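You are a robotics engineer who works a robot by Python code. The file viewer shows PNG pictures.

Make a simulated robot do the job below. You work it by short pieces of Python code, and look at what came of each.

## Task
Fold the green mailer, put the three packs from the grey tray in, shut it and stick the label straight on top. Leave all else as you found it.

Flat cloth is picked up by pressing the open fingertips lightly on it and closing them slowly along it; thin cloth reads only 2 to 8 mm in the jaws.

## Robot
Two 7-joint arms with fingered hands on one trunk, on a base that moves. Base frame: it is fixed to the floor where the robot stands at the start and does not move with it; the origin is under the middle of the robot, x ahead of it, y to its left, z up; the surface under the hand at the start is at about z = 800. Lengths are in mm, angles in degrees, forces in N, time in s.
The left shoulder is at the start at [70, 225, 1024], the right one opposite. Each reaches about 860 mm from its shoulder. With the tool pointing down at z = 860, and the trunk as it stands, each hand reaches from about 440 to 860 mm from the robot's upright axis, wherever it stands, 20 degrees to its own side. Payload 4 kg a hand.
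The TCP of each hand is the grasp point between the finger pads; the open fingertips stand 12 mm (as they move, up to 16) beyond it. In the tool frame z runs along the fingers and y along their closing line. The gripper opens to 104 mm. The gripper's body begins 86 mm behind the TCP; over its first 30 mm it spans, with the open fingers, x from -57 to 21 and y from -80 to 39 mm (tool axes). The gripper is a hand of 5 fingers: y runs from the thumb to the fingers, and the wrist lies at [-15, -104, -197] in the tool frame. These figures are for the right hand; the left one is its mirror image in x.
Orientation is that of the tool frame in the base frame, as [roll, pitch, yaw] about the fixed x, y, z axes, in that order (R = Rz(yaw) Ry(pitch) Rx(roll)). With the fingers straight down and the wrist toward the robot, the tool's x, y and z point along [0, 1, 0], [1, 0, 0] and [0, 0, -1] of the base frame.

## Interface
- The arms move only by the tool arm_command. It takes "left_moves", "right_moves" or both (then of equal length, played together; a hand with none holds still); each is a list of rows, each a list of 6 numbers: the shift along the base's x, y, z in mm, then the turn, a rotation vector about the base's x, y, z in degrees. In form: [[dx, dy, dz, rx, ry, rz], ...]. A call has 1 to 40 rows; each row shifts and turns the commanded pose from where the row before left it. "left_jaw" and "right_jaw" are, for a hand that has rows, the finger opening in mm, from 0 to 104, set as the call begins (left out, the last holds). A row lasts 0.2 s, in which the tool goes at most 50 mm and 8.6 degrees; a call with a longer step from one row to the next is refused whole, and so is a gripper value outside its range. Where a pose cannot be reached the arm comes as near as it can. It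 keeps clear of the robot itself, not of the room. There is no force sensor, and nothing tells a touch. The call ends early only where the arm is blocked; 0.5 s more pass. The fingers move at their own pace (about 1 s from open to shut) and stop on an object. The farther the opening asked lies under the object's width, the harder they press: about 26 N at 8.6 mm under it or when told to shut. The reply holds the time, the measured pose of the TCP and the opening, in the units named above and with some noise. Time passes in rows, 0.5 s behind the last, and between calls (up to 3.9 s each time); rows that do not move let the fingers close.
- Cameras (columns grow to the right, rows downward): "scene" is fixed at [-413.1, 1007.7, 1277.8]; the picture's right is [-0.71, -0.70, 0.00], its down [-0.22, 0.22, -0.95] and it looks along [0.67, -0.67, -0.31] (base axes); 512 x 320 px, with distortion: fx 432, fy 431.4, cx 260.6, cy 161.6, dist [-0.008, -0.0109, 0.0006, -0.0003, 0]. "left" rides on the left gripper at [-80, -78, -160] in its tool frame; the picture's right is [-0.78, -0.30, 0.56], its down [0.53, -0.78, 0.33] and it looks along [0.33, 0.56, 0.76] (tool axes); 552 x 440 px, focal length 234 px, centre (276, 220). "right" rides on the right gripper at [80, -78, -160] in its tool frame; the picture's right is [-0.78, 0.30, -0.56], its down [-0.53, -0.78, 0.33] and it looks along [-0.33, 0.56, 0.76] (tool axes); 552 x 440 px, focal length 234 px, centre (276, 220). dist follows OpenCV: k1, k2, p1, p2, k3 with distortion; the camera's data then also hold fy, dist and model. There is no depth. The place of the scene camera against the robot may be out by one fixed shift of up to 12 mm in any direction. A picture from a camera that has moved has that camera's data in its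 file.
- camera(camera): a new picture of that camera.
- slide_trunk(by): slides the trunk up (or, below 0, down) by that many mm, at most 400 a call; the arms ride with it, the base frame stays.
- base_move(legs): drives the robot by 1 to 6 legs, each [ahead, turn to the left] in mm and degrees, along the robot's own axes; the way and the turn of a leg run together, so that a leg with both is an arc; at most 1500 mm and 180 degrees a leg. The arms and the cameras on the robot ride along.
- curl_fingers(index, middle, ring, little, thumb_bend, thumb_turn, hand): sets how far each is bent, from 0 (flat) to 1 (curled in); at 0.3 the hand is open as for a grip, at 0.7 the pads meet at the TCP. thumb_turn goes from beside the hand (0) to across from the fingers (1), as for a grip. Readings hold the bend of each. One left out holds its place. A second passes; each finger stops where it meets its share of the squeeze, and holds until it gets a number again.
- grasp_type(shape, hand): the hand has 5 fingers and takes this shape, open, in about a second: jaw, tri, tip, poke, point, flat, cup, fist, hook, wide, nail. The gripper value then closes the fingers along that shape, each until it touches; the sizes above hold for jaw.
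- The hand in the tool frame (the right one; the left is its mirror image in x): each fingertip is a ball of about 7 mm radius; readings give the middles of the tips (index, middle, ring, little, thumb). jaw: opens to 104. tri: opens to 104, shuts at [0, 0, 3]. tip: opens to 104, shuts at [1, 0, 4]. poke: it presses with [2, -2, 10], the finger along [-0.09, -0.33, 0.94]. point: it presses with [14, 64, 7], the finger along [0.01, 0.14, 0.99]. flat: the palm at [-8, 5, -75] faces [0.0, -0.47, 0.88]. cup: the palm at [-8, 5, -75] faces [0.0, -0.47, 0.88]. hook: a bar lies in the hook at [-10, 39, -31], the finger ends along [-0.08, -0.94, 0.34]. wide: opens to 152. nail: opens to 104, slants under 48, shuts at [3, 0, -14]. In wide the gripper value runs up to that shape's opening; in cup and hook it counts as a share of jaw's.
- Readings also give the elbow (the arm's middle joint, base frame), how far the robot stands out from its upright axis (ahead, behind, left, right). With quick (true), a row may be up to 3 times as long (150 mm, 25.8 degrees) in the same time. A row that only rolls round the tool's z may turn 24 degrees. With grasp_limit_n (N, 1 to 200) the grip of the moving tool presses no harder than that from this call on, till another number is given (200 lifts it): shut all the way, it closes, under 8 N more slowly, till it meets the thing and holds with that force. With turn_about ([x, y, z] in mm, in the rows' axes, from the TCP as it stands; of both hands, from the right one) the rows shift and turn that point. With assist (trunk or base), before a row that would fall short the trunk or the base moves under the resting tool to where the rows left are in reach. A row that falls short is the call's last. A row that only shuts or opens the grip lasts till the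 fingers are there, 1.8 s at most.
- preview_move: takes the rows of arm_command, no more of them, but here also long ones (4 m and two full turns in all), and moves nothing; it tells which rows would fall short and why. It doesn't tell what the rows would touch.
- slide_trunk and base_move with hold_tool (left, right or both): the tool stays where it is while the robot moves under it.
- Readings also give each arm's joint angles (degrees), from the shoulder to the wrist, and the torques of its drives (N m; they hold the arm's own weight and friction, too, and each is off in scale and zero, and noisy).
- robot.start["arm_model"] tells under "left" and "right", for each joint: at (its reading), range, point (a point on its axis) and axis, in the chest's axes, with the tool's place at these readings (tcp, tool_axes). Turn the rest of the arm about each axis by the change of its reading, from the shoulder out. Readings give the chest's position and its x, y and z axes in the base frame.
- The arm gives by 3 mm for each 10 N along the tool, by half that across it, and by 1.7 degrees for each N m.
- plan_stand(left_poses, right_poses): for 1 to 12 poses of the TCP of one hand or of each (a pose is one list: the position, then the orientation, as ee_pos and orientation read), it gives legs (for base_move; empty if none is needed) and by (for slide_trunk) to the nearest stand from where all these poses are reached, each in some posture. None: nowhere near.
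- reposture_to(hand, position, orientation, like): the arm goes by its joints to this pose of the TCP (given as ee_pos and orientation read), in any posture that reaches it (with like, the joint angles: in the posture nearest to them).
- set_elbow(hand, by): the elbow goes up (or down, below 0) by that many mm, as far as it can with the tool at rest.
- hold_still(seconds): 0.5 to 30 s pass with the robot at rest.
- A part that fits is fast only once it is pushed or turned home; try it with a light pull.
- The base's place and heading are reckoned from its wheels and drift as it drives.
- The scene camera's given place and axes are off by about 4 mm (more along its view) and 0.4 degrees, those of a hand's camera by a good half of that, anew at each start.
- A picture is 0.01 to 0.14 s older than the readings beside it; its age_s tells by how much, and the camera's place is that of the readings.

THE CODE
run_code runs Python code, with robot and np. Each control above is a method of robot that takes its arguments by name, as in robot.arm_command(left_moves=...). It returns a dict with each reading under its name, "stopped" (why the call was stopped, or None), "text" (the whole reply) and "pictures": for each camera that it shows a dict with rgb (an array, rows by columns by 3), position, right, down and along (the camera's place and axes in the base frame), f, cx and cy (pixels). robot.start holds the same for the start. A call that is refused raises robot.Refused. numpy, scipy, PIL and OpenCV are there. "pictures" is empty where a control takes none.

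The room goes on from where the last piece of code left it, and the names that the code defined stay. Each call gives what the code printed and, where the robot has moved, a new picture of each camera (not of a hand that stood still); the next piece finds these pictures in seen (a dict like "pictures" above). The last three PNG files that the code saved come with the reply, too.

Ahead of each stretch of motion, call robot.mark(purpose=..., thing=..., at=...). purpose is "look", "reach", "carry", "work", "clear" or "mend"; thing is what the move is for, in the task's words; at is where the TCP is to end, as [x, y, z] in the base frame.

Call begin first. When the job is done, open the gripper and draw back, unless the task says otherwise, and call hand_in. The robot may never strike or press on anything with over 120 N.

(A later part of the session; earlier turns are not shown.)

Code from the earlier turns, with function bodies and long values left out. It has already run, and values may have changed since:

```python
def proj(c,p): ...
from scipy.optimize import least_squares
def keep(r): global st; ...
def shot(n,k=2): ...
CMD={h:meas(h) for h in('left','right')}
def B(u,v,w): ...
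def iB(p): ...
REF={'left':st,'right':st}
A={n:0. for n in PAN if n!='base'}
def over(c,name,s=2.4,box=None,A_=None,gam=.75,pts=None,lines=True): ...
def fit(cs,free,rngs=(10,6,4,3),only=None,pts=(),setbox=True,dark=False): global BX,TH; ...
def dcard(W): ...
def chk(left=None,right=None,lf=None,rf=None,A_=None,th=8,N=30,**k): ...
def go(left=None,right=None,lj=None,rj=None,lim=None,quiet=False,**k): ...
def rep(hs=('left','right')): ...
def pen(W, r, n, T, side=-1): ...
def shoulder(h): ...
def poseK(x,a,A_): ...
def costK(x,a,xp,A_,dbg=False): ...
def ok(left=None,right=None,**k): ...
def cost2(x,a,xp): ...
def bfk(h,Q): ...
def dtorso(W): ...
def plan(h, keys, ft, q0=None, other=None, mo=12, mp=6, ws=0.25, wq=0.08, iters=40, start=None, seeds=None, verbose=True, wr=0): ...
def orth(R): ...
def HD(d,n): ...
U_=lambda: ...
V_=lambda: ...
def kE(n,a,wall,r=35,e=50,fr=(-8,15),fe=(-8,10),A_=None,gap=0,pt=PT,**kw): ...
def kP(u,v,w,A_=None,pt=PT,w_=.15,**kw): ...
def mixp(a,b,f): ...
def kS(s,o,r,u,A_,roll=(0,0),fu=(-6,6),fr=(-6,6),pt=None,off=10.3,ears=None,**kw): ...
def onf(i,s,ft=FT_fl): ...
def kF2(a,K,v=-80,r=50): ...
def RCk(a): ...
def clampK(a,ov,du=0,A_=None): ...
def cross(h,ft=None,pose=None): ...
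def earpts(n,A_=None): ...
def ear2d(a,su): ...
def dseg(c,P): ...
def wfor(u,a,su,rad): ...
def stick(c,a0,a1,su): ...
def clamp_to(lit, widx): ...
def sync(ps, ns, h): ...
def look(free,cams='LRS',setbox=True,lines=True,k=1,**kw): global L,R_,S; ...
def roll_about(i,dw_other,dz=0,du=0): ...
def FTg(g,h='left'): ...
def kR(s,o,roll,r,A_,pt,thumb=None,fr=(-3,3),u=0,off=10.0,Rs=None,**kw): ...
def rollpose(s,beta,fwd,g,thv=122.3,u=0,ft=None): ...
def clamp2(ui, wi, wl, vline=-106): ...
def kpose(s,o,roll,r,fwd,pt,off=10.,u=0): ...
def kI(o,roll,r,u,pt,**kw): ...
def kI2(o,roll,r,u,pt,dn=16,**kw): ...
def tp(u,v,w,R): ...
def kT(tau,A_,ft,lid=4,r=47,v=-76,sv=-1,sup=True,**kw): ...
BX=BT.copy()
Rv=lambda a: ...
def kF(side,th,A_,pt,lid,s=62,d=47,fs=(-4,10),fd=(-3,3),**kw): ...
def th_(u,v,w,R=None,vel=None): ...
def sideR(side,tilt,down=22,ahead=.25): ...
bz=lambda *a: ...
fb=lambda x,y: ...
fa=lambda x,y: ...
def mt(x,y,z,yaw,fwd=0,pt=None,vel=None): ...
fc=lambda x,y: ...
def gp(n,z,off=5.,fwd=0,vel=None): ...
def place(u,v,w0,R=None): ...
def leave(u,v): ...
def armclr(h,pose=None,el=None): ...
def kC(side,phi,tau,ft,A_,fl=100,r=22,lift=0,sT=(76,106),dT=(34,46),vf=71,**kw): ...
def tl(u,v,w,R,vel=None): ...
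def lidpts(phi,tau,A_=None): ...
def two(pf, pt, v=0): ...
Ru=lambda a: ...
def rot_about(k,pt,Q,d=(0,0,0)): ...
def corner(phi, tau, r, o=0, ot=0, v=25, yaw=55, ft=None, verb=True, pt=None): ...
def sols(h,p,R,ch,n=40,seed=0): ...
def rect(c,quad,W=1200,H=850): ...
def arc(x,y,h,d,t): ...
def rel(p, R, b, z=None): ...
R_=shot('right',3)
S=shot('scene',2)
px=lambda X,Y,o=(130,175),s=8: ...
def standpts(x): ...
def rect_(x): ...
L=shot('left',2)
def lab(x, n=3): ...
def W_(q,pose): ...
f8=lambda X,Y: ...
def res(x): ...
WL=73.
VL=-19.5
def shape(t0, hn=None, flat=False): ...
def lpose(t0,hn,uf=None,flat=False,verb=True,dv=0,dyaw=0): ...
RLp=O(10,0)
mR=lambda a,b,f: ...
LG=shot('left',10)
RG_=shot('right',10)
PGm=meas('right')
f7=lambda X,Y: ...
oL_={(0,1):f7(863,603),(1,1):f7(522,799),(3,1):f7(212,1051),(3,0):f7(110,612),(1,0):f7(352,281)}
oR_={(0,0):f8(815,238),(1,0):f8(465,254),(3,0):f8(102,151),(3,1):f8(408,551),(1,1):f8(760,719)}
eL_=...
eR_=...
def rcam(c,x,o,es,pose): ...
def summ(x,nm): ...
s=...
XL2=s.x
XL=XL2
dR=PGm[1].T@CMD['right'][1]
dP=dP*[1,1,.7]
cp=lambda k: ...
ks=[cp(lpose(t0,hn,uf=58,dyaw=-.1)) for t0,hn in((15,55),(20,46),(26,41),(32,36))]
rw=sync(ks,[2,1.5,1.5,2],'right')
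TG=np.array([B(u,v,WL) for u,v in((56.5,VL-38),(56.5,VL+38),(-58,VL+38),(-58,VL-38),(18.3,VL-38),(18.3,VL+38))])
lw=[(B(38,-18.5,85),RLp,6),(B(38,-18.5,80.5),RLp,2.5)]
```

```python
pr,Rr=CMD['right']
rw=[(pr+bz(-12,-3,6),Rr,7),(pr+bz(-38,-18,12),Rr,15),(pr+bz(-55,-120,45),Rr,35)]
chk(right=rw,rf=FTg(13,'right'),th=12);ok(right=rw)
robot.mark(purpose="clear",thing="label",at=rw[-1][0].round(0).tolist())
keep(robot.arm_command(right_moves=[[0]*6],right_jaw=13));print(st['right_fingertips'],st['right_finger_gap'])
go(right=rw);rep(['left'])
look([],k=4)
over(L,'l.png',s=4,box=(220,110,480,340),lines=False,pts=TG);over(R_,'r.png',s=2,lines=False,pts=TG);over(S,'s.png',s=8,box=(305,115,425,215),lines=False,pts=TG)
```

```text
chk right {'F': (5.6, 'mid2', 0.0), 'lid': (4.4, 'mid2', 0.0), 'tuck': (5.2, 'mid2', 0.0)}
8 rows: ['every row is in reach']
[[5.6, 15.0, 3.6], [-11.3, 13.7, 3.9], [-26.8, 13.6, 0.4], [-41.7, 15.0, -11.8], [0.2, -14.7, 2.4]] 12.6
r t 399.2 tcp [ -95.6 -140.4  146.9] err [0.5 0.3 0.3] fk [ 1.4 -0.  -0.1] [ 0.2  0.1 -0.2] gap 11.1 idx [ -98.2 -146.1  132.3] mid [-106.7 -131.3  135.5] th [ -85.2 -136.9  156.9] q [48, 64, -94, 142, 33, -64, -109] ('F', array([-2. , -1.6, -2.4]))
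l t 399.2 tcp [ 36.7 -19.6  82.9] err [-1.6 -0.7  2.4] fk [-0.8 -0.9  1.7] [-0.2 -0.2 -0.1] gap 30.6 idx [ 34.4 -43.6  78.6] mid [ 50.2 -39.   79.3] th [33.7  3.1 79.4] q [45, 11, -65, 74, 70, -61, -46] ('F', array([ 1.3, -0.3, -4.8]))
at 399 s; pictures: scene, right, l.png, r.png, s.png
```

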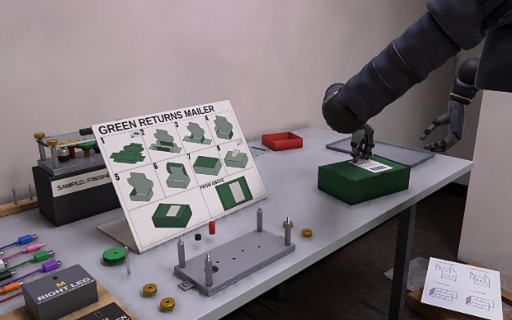

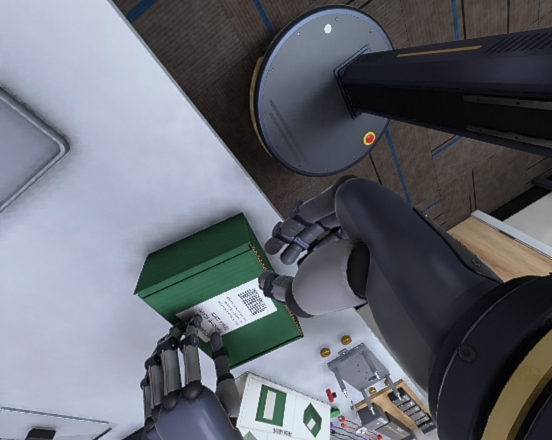

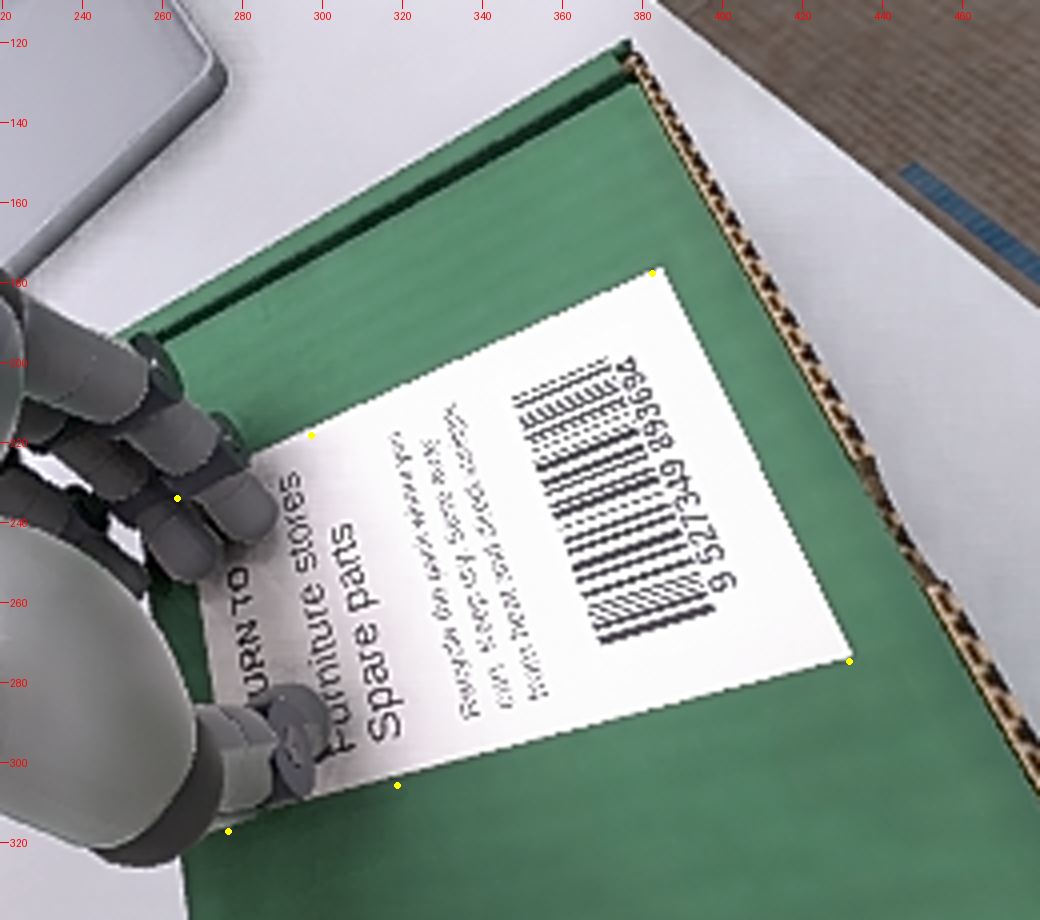

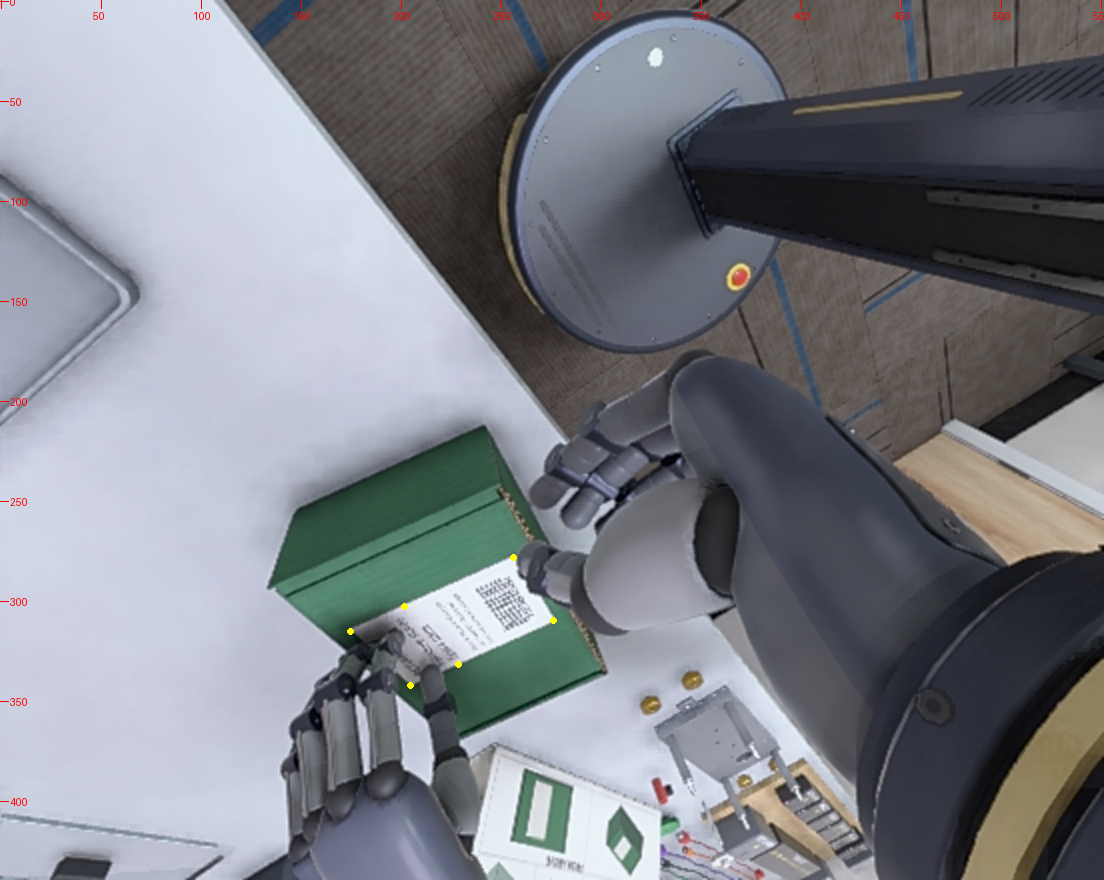

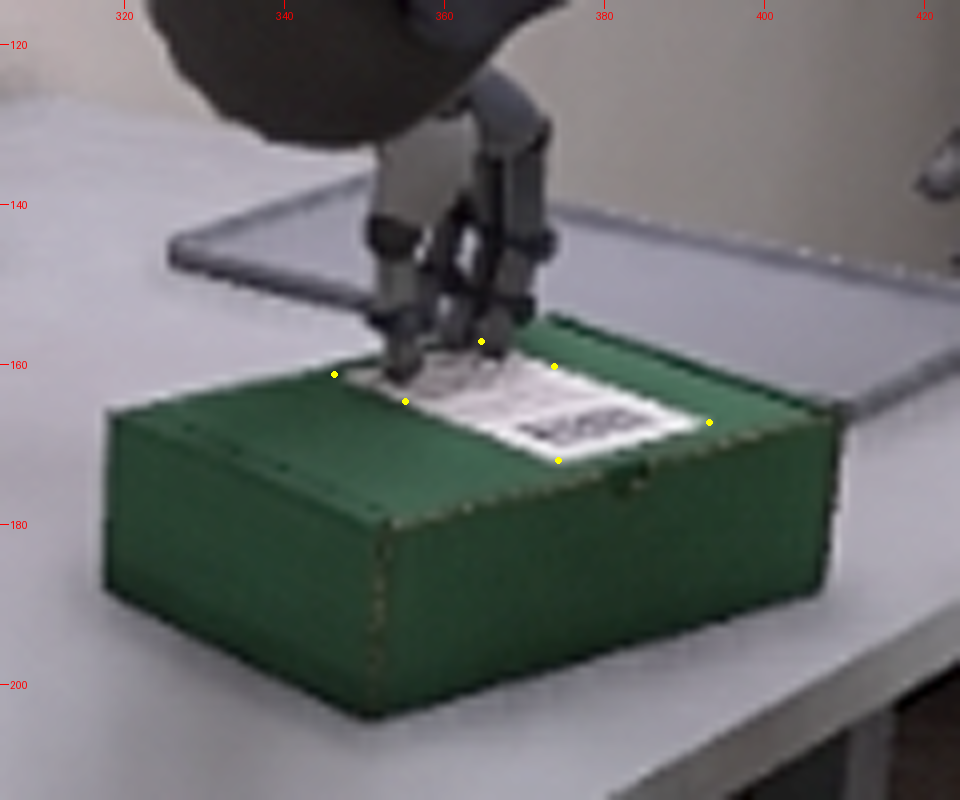

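```python
fit([L,R_,S],'x y th',rngs=(5,3,2),dark=True);b_=BX.copy()
pl,Rl=CMD['left']
lw=[(pl+bz(-24,0,-.2),Rl,8)]
ok(left=lw)
robot.mark(purpose="work",thing="label",at=(pl+bz(-80,0,-1)).round(0).tolist())
go(left=lw)
look('x y th',k=3,rngs=(8,5,3,2));print((BX-b_).round(1))
TG=np.array([B(u,v,WL) for u,v in((56.5,VL-38),(56.5,VL+38),(-58,VL+38),(-58,VL-38))])
over(L,'l.png',s=4,box=(200,110,460,340),lines=False,pts=TG);over(R_,'r.png',s=4,box=(120,200,330,390),lines=False,pts=TG);over(S,'s.png',s=8,box=(305,115,425,215),lines=False,pts=TG)
```

```text
fit {'x': (221.5, 0.1), 'y': (-78.0, 0.1), 'th': (-14.0, 0.1)} [142, 166, 256] med 0.48
4 rows: ['every row is in reach']
l t 400.5 tcp [ 14.8 -17.8  81.7] err [-0.9  0.3  1.4] fk [ 1.  -0.6  1.6] [-0.1 -0.3 -0.1] gap 31.7 idx [ 12.4 -41.4  77.7] mid [ 28.  -37.5  78.3] th [10.7  5.  78.2] q [43, 14, -66, 81, 68, -60, -43] ('F', array([-1. , -0.6, -4.3]))
fit {'x': (223.8, 0.1), 'y': (-79.2, 0.2), 'th': (-14.2, 0.1)} [128, 168, 246] med 0.49
[ 2.4 -1.2  0. ]
at 400 s; pictures: scene, left, l.png, r.png, s.png
```

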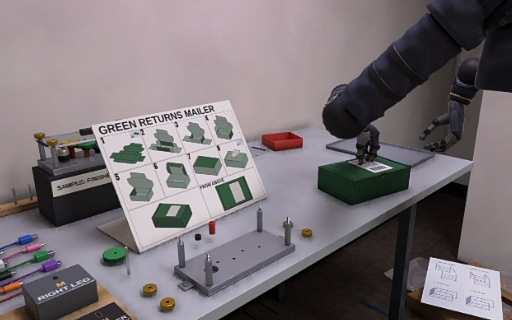

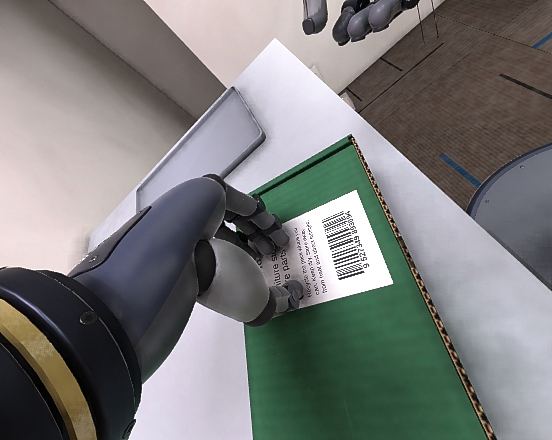

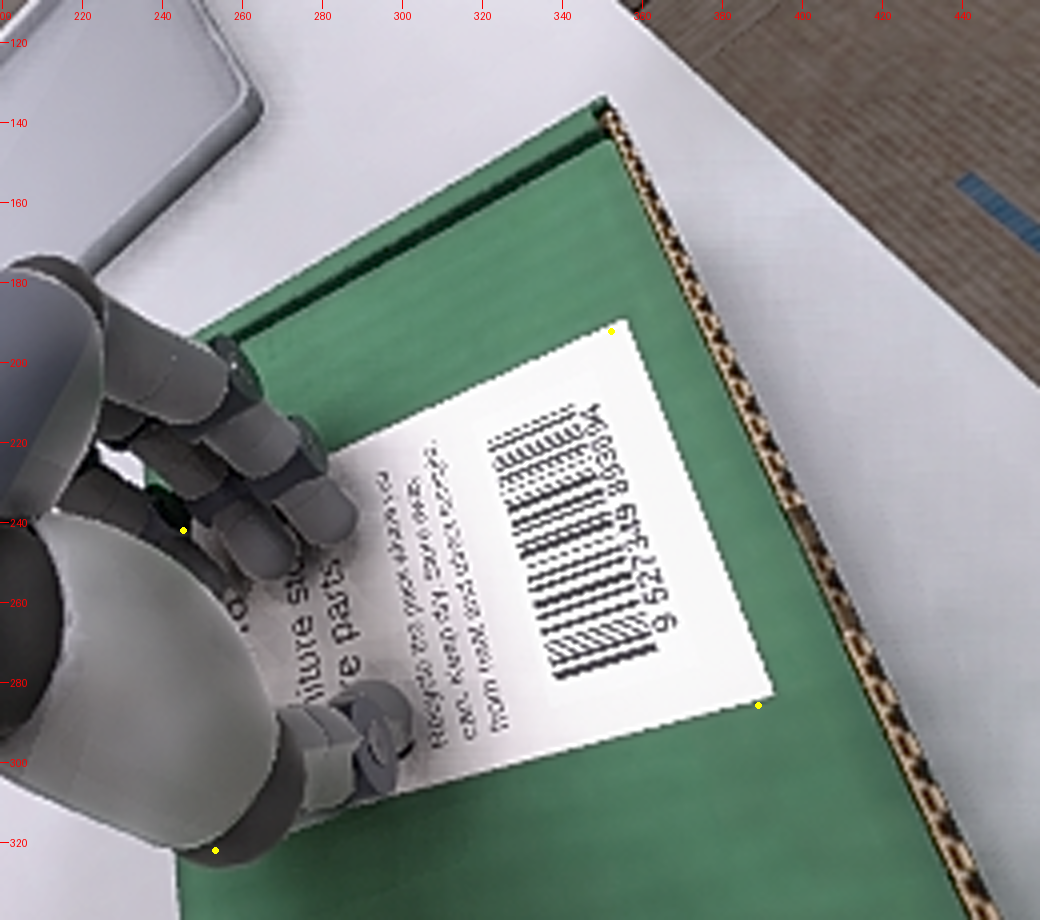

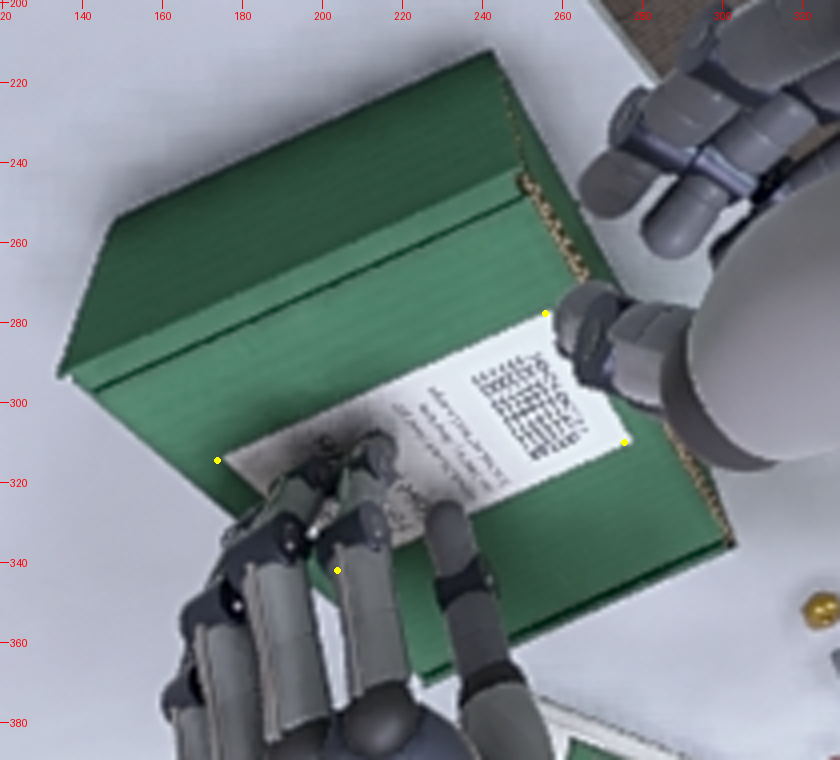

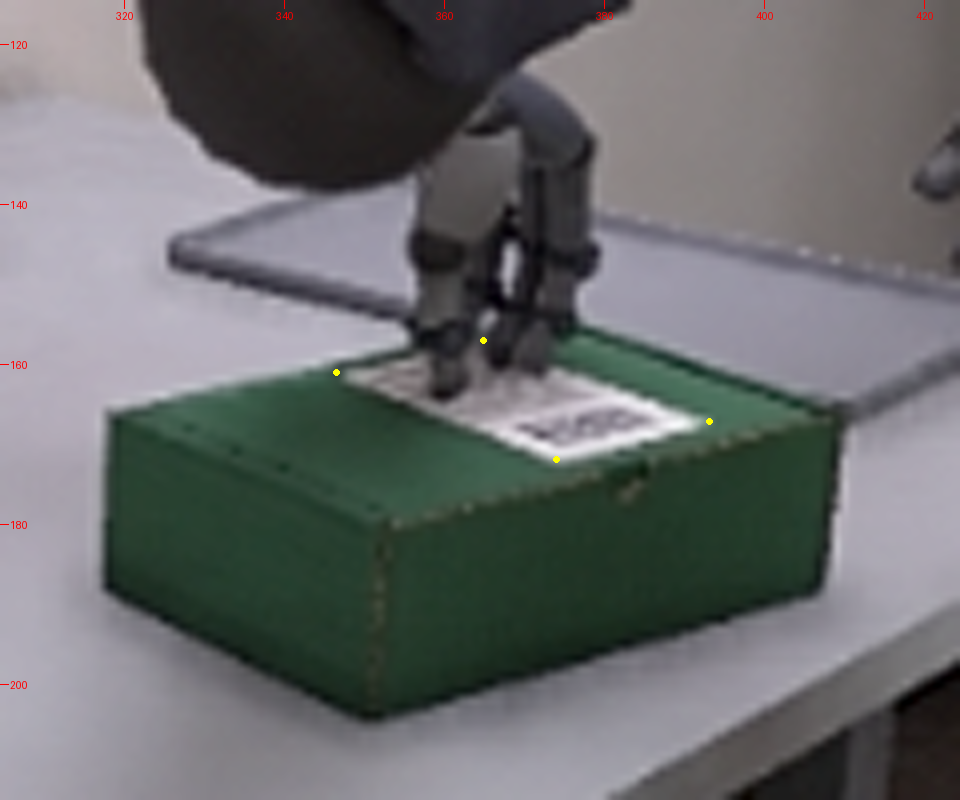

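```python
pl,Rl=CMD['left']
lw=[(pl+bz(-61,0,-.7),Rl,9)]
chk(left=lw,th=-6);ok(left=lw)
robot.mark(purpose="work",thing="label",at=lw[-1][0].round(0).tolist())
go(left=lw,hold=1)
look('x y th',k=3,rngs=(5,3,2))
over(L,'l.png',s=2,lines=False);over(R_,'r.png',s=4,box=(120,200,330,390),lines=False);over(S,'s.png',s=8,box=(305,115,425,215),lines=False,pts=TG)
```

```text
chk left {}
7 rows: ['every row is in reach']
l t 402.3 tcp [-47.8 -17.5  81.3] err [-0.  -0.3  1.7] fk [ 0.8 -0.4  0.7] [ 0.1 -0.3  0. ] gap 29.9 idx [-50.  -41.2  77.2] mid [-33.3 -37.   76.5] th [-52.    5.2  77.8] q [38, 20, -68, 95, 61, -60, -34] ('F', array([-0.8, -2.2, -6.6]))
fit {'x': (222.3, 0.1), 'y': (-78.0, 0.2), 'th': (-13.8, 0.1)} [137, 160, 224] med 0.5
at 402 s; pictures: scene, left, l.png, r.png, s.png
```

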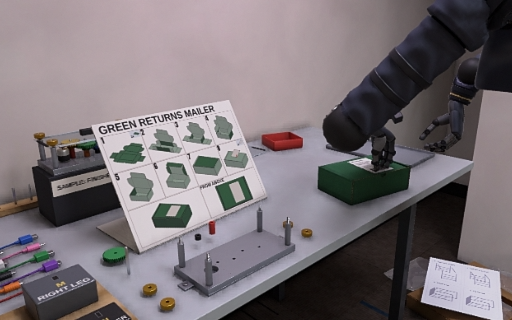

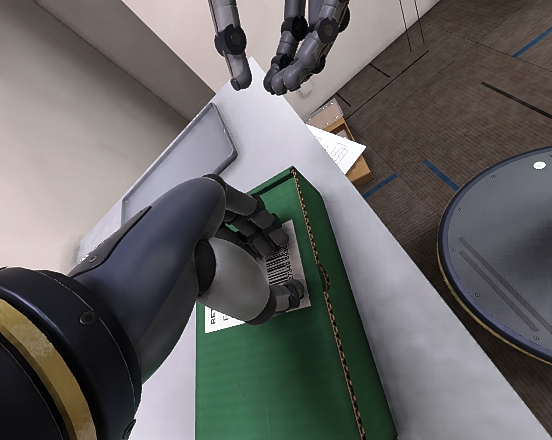

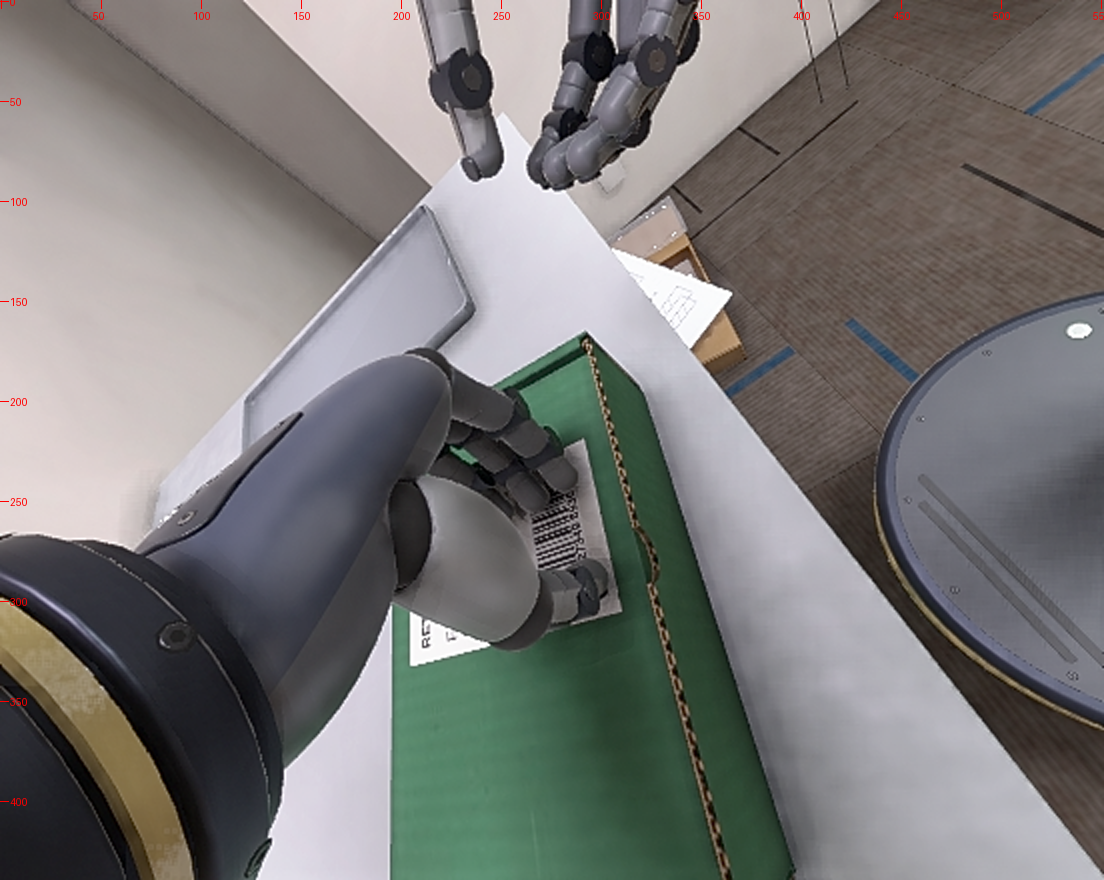

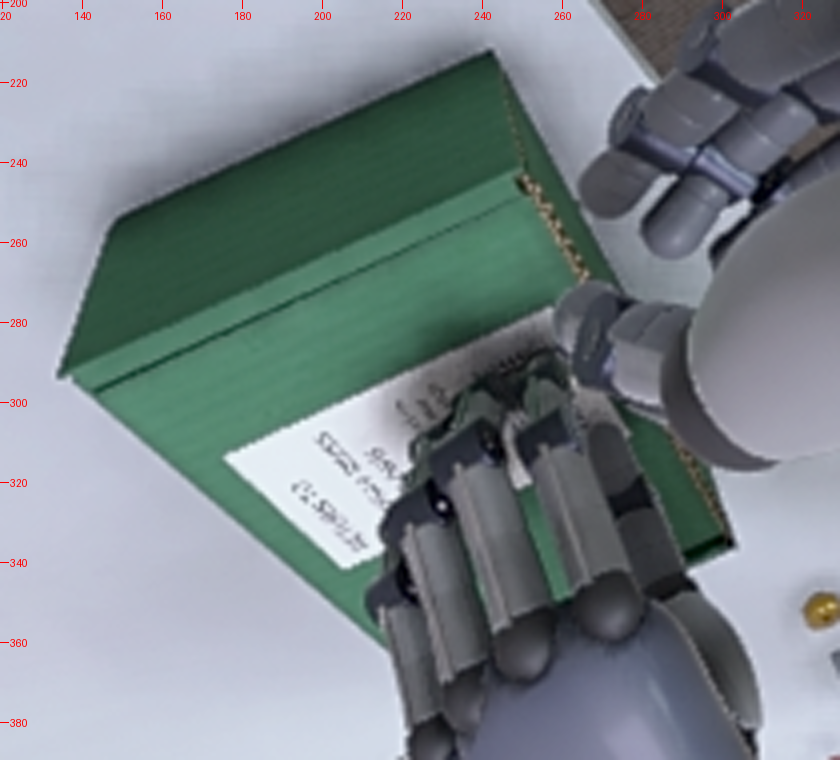

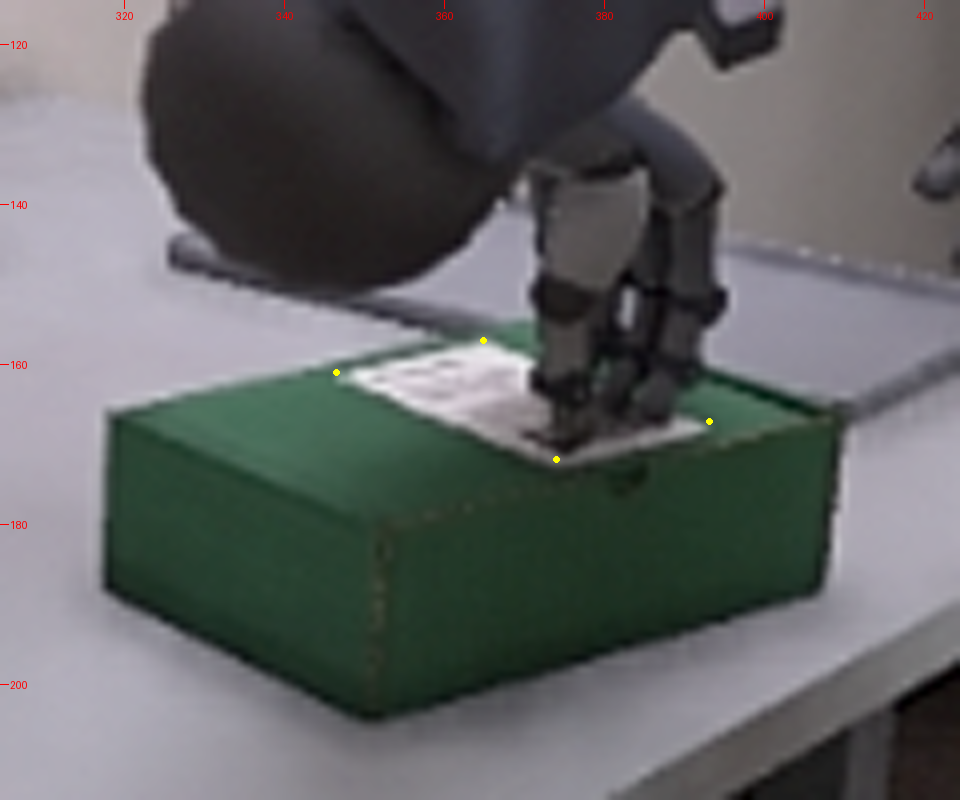

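```python
pl,Rl=CMD['left'];print(iB(pl))
lw=[(pl+bz(0,1,-3),Rl,1.5)]
robot.mark(purpose="work",thing="label",at=(pl+bz(86,5,-.5)).round(0).tolist())
go(left=lw)
print(st['left_fingertips'])
look([],k=2)
over(L,'l.png',s=2,lines=False);over(R_,'r.png',s=4,box=(120,200,330,390),lines=False);over(S,'s.png',s=8,box=(305,115,425,215),lines=False,pts=TG)
```

```text
[-46.15517359 -17.56474282  79.6       ]
l t 403.3 tcp [-47.1 -17.2  79.7] err [-1.1 -0.4  3.1] fk [ 0.5 -0.4  1.2] [-0.  -0.3  0.1] gap 30.9 idx [-49.4 -40.9  75.7] mid [-32.8 -36.9  75. ] th [-52.4   5.9  77. ] q [37, 20, -68, 94, 61, -60, -35] ('F', array([ -0.5,  -2.9, -10.1]))
[[-6.4, 22.9, 4.0], [10.7, 21.8, 4.8], [27.6, 23.3, 0.4], [42.9, 24.9, -12.3], [-1.2, -23.7, 2.7]]
at 403 s; pictures: scene, l.png, r.png, s.png
```

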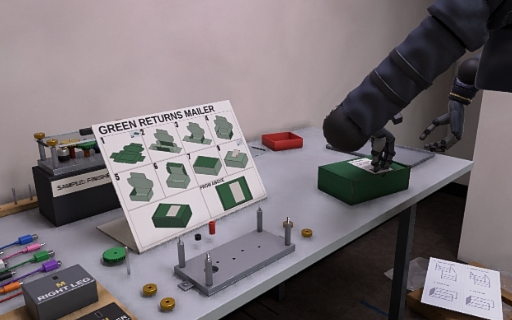

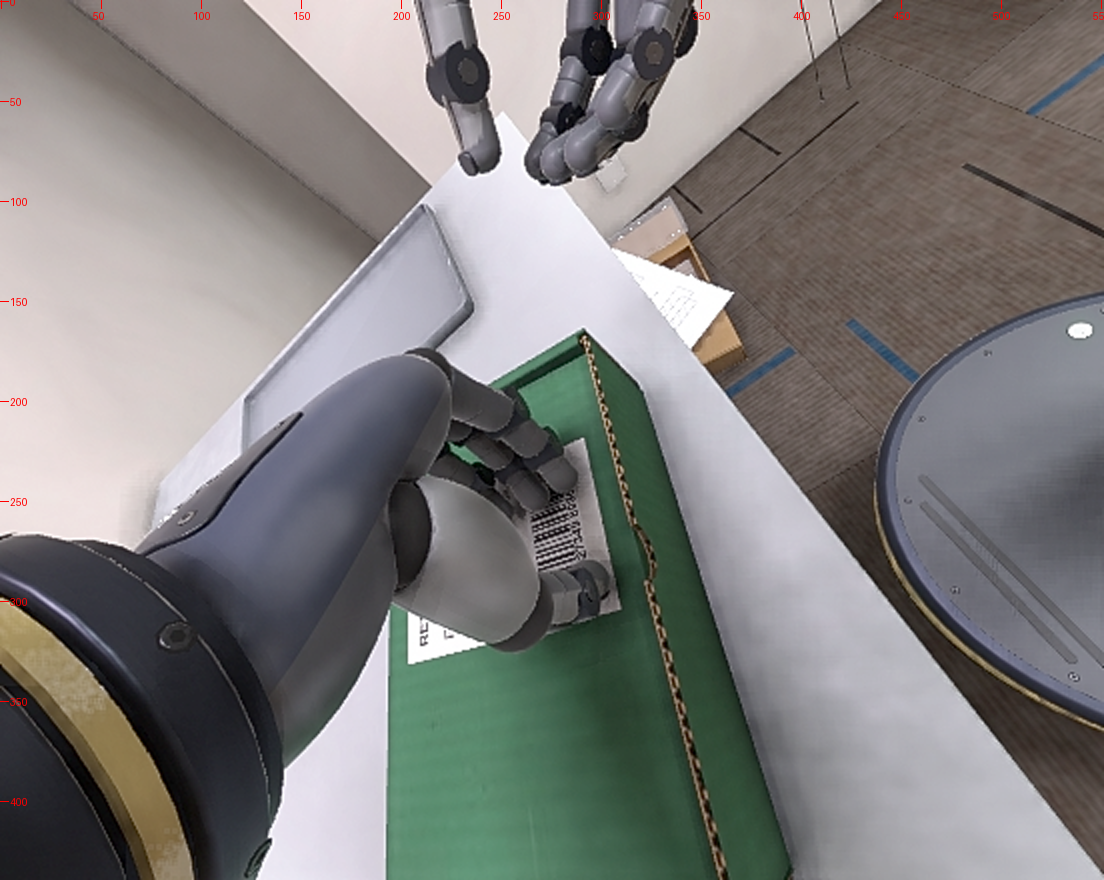

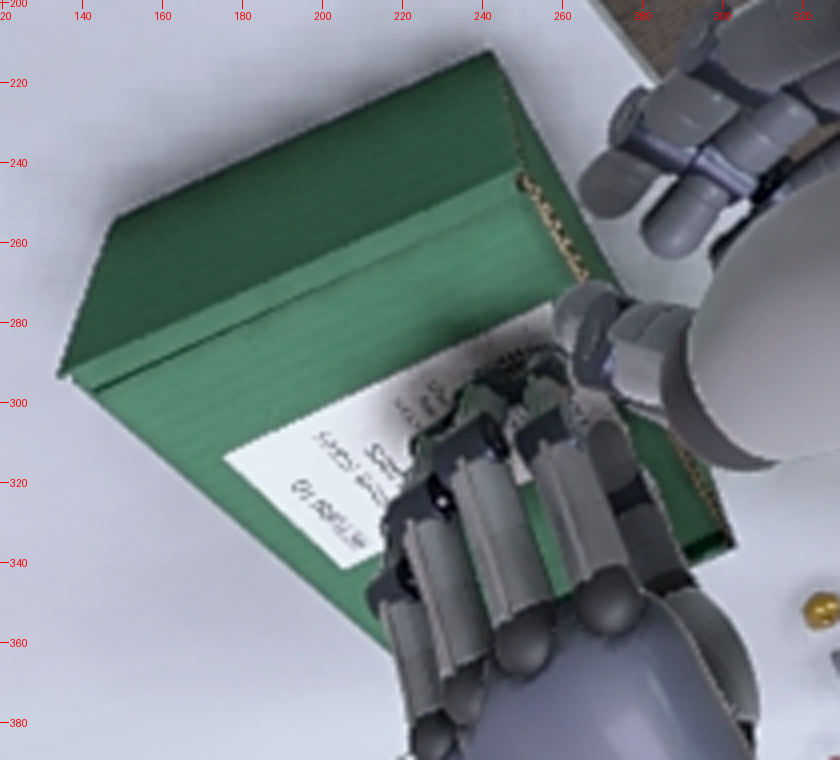

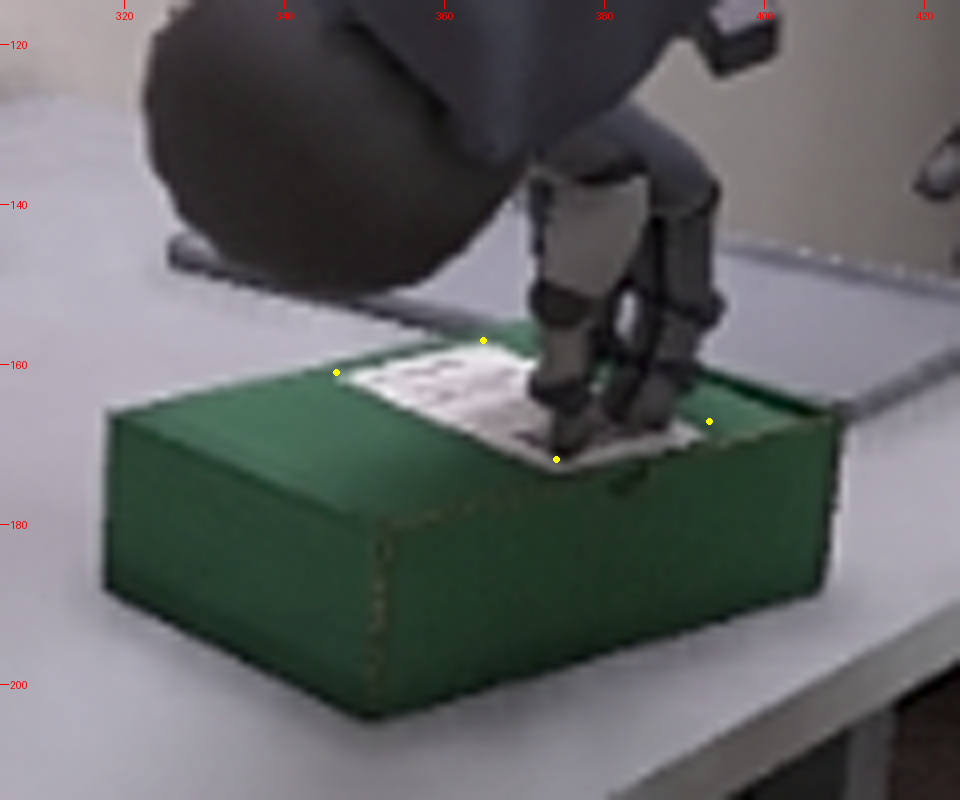

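```python
pl,Rl=CMD['left']
lw=[(pl+bz(45,2,1.2),Rl,11),(pl+bz(85,2,2.8),Rl,10)]
ok(left=lw)
robot.mark(purpose="work",thing="label",at=lw[-1][0].round(0).tolist())
go(left=lw)
pl,Rl=CMD['left'];pr,Rr=CMD['right']
l1=[(pl+bz(0,3,20),Rl,10)]
l2=[(pl+bz(-15,35,70),Rl,30),(pl+bz(-70,130,115),Rl,38)]
r2=[(pr+[25,-70,25],Rr,16)]
robot.mark(purpose="clear",thing="green mailer",at=l2[-1][0].round(0).tolist())
go(left=l1)
chk(left=l2,right=r2,lf=FTg(90,'left'),rf=FTg(90,'right'),th=25);ok(left=l2,right=r2)
go(left=l2,right=r2,lj=90,rj=90,lim=200)
look('x y th F',k=6,rngs=(5,3,2))
over(L,'l.png',s=2,lines=False);over(R_,'r.png',s=2,lines=False);over(S,'s.png',s=8,box=(305,115,425,215),lines=False)
```

```text
9 rows: ['every row is in reach']
l t 405.6 tcp [ 36.9 -13.6  81.7] err [-1.7  1.4  2.3] fk [-1.   0.   1.6] [-0.1 -0.1 -0.3] gap 29.3 idx [ 34.3 -37.2  77.7] mid [ 51.  -33.3  77. ] th [33.5  9.  78.8] q [44, 12, -65, 75, 70, -61, -47] ('F', array([ 1.7, -1.7, -4.5]))
l t 406.5 tcp [ 37.9 -11.9  99.3] err [-1.  -0.1 -0.1] fk [ 0.1 -0.1  0. ] [-0.  -0.3 -0.1] gap 29.3 idx [ 35.5 -35.5  95.3] mid [ 52.1 -31.5  94.6] th [34.4 10.7 96.4] q [46, 12, -64, 77, 70, -63, -45] ('F', array([0.1, 0.3, 0.3]))
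 chk left {'K': (17.8, 'mid3', 0.0), 'lid': (13.6, 'mid3', 0.0)}
 chk right {}
6 rows: ['every row is in reach']
l t 408.9 tcp [-33.6 114.2 195.2] err [-2.7 -0.6  0.8] fk [-2.1 -1.1  1. ] [-0.  -0.2 -0.1] gap 92.3 idx [-30.6  62.5 191.2] mid [-13.7  65.  191.1] th [-42.6 167.3 192.2] q [45, 38, -56, 106, 81, -72, -40] ('F', array([ 0.6,  2.4, -1.7]))
r t 408.9 tcp [ -55.3 -203.   172.6] err [-1.4  0.1  1. ] fk [0.1 0.4 2. ] [0.2 0.  0. ] gap 92.2 idx [ -81.1 -215.4  128.5] mid [ -89.2 -201.   131.4] th [ -22.4 -192.2  212.5] q [54, 79, -91, 140, 49, -55, -126] ('F', array([-0.8, -0.5, -6.1]))
fit {'x': (221.9, 0.1), 'y': (-77.7, 0.2), 'th': (-13.9, 0.1), 'F': (89.8, 1.0)} [168, 213, 260] med 0.45
at 409 s; pictures: scene, right, left, l.png, r.png, s.png
```

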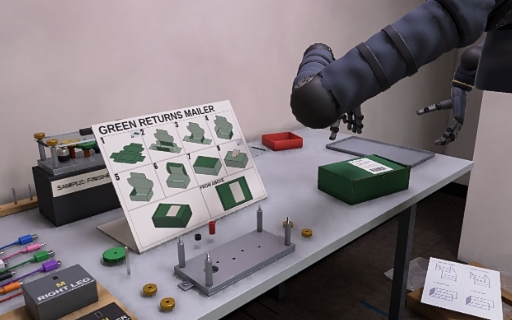

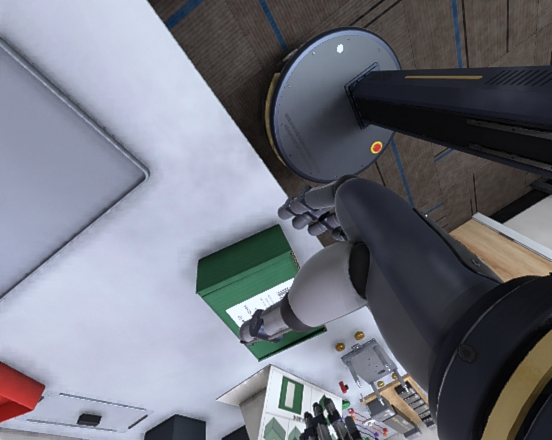

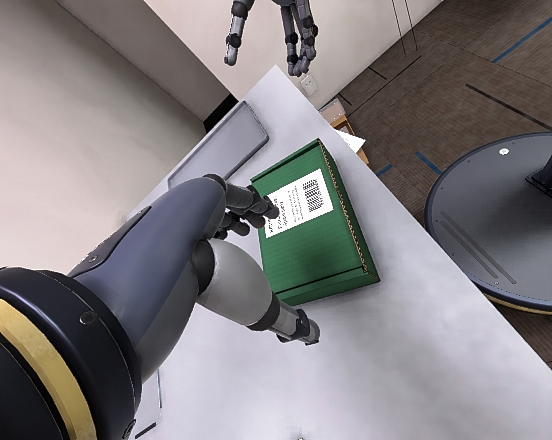

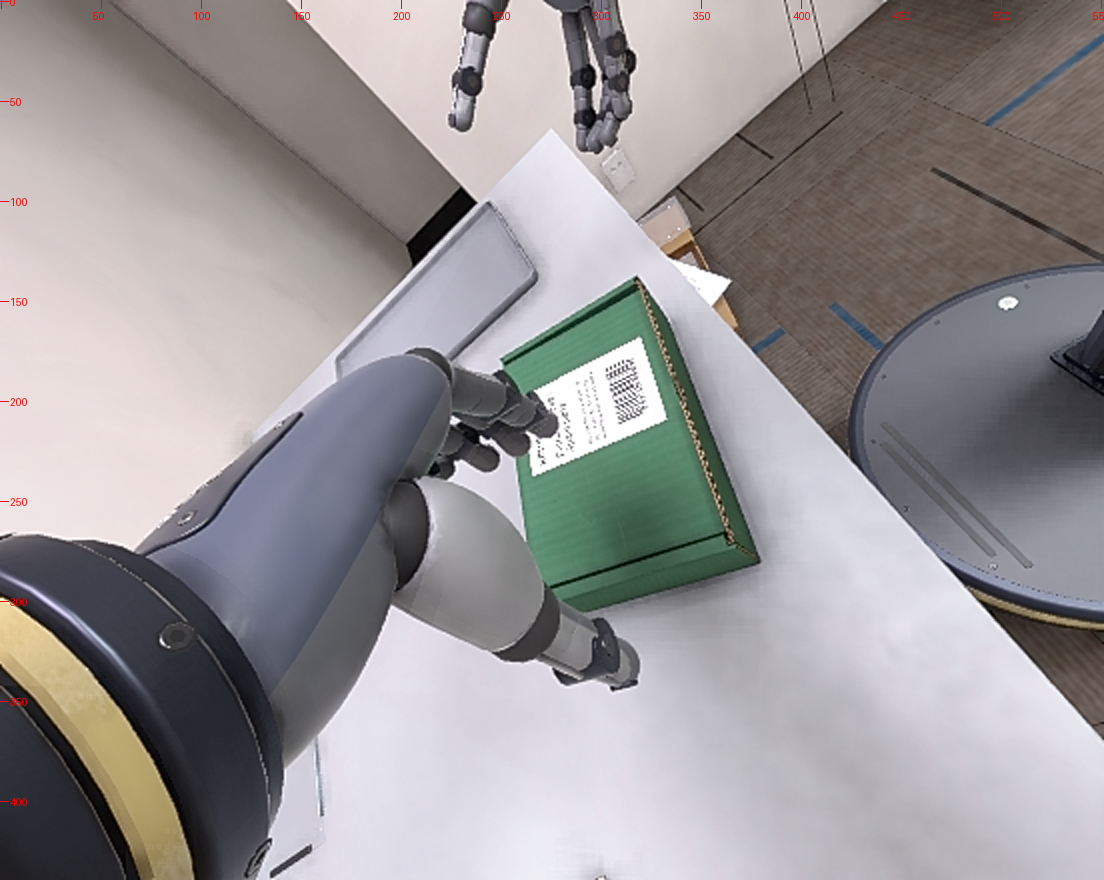

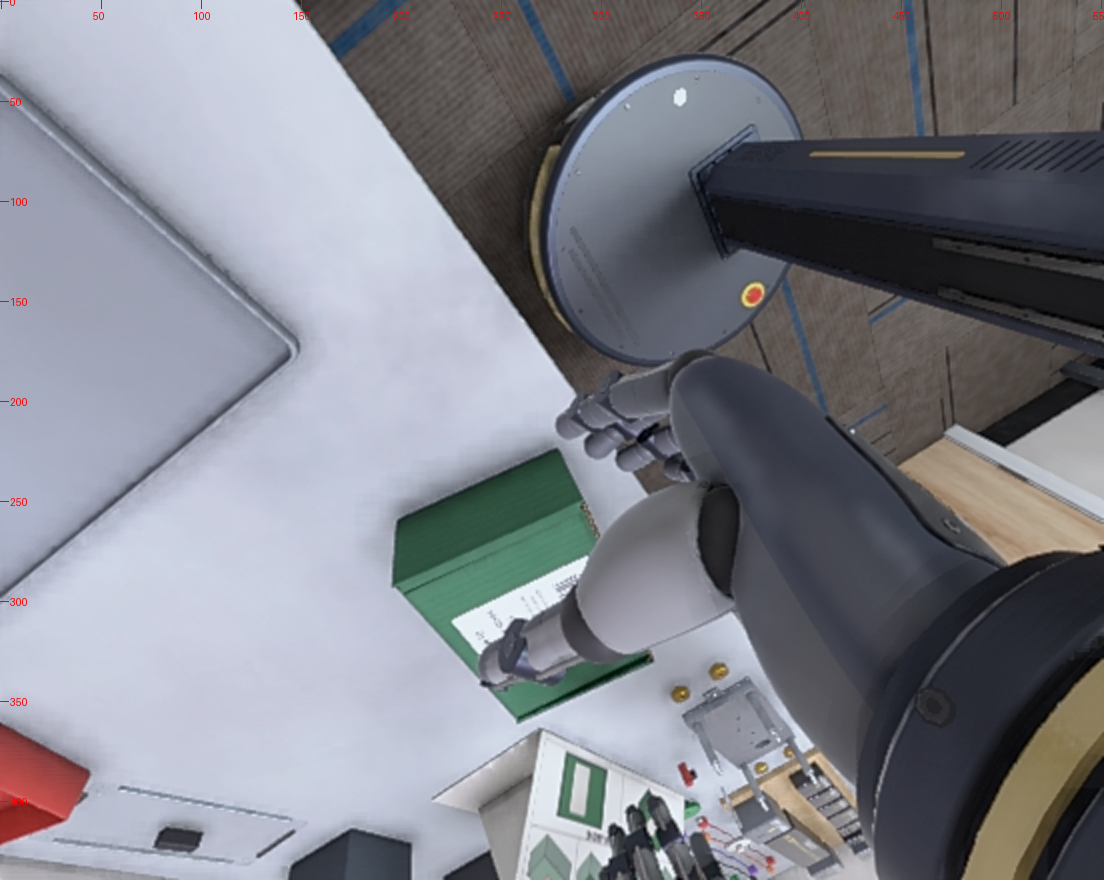

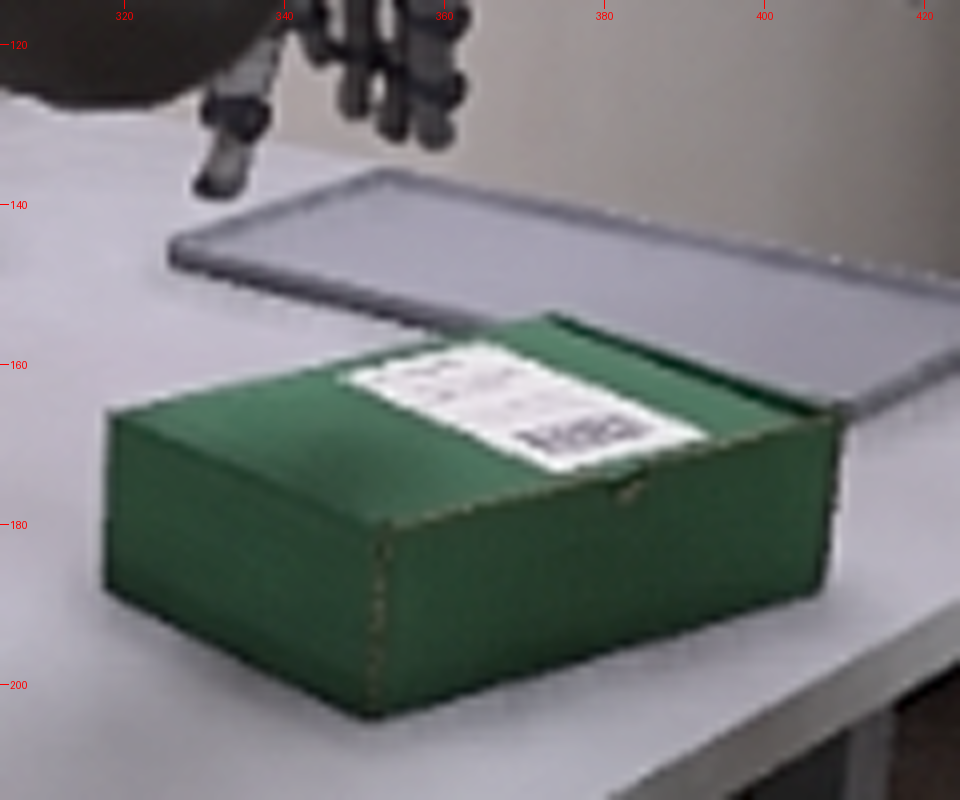

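```python
LH=shot('left',12);RH=shot('right',12);SH=shot('scene',12)
over(LH,'l.png',s=6,box=(235,125,395,315),lines=False,gam=.9);over(RH,'r.png',s=6,box=(185,215,345,370),lines=False,gam=.9);over(SH,'s.png',s=12,box=(312,145,416,210),lines=False,gam=.8)
```

```text
at 409 s; pictures: l.png, r.png, s.png
```

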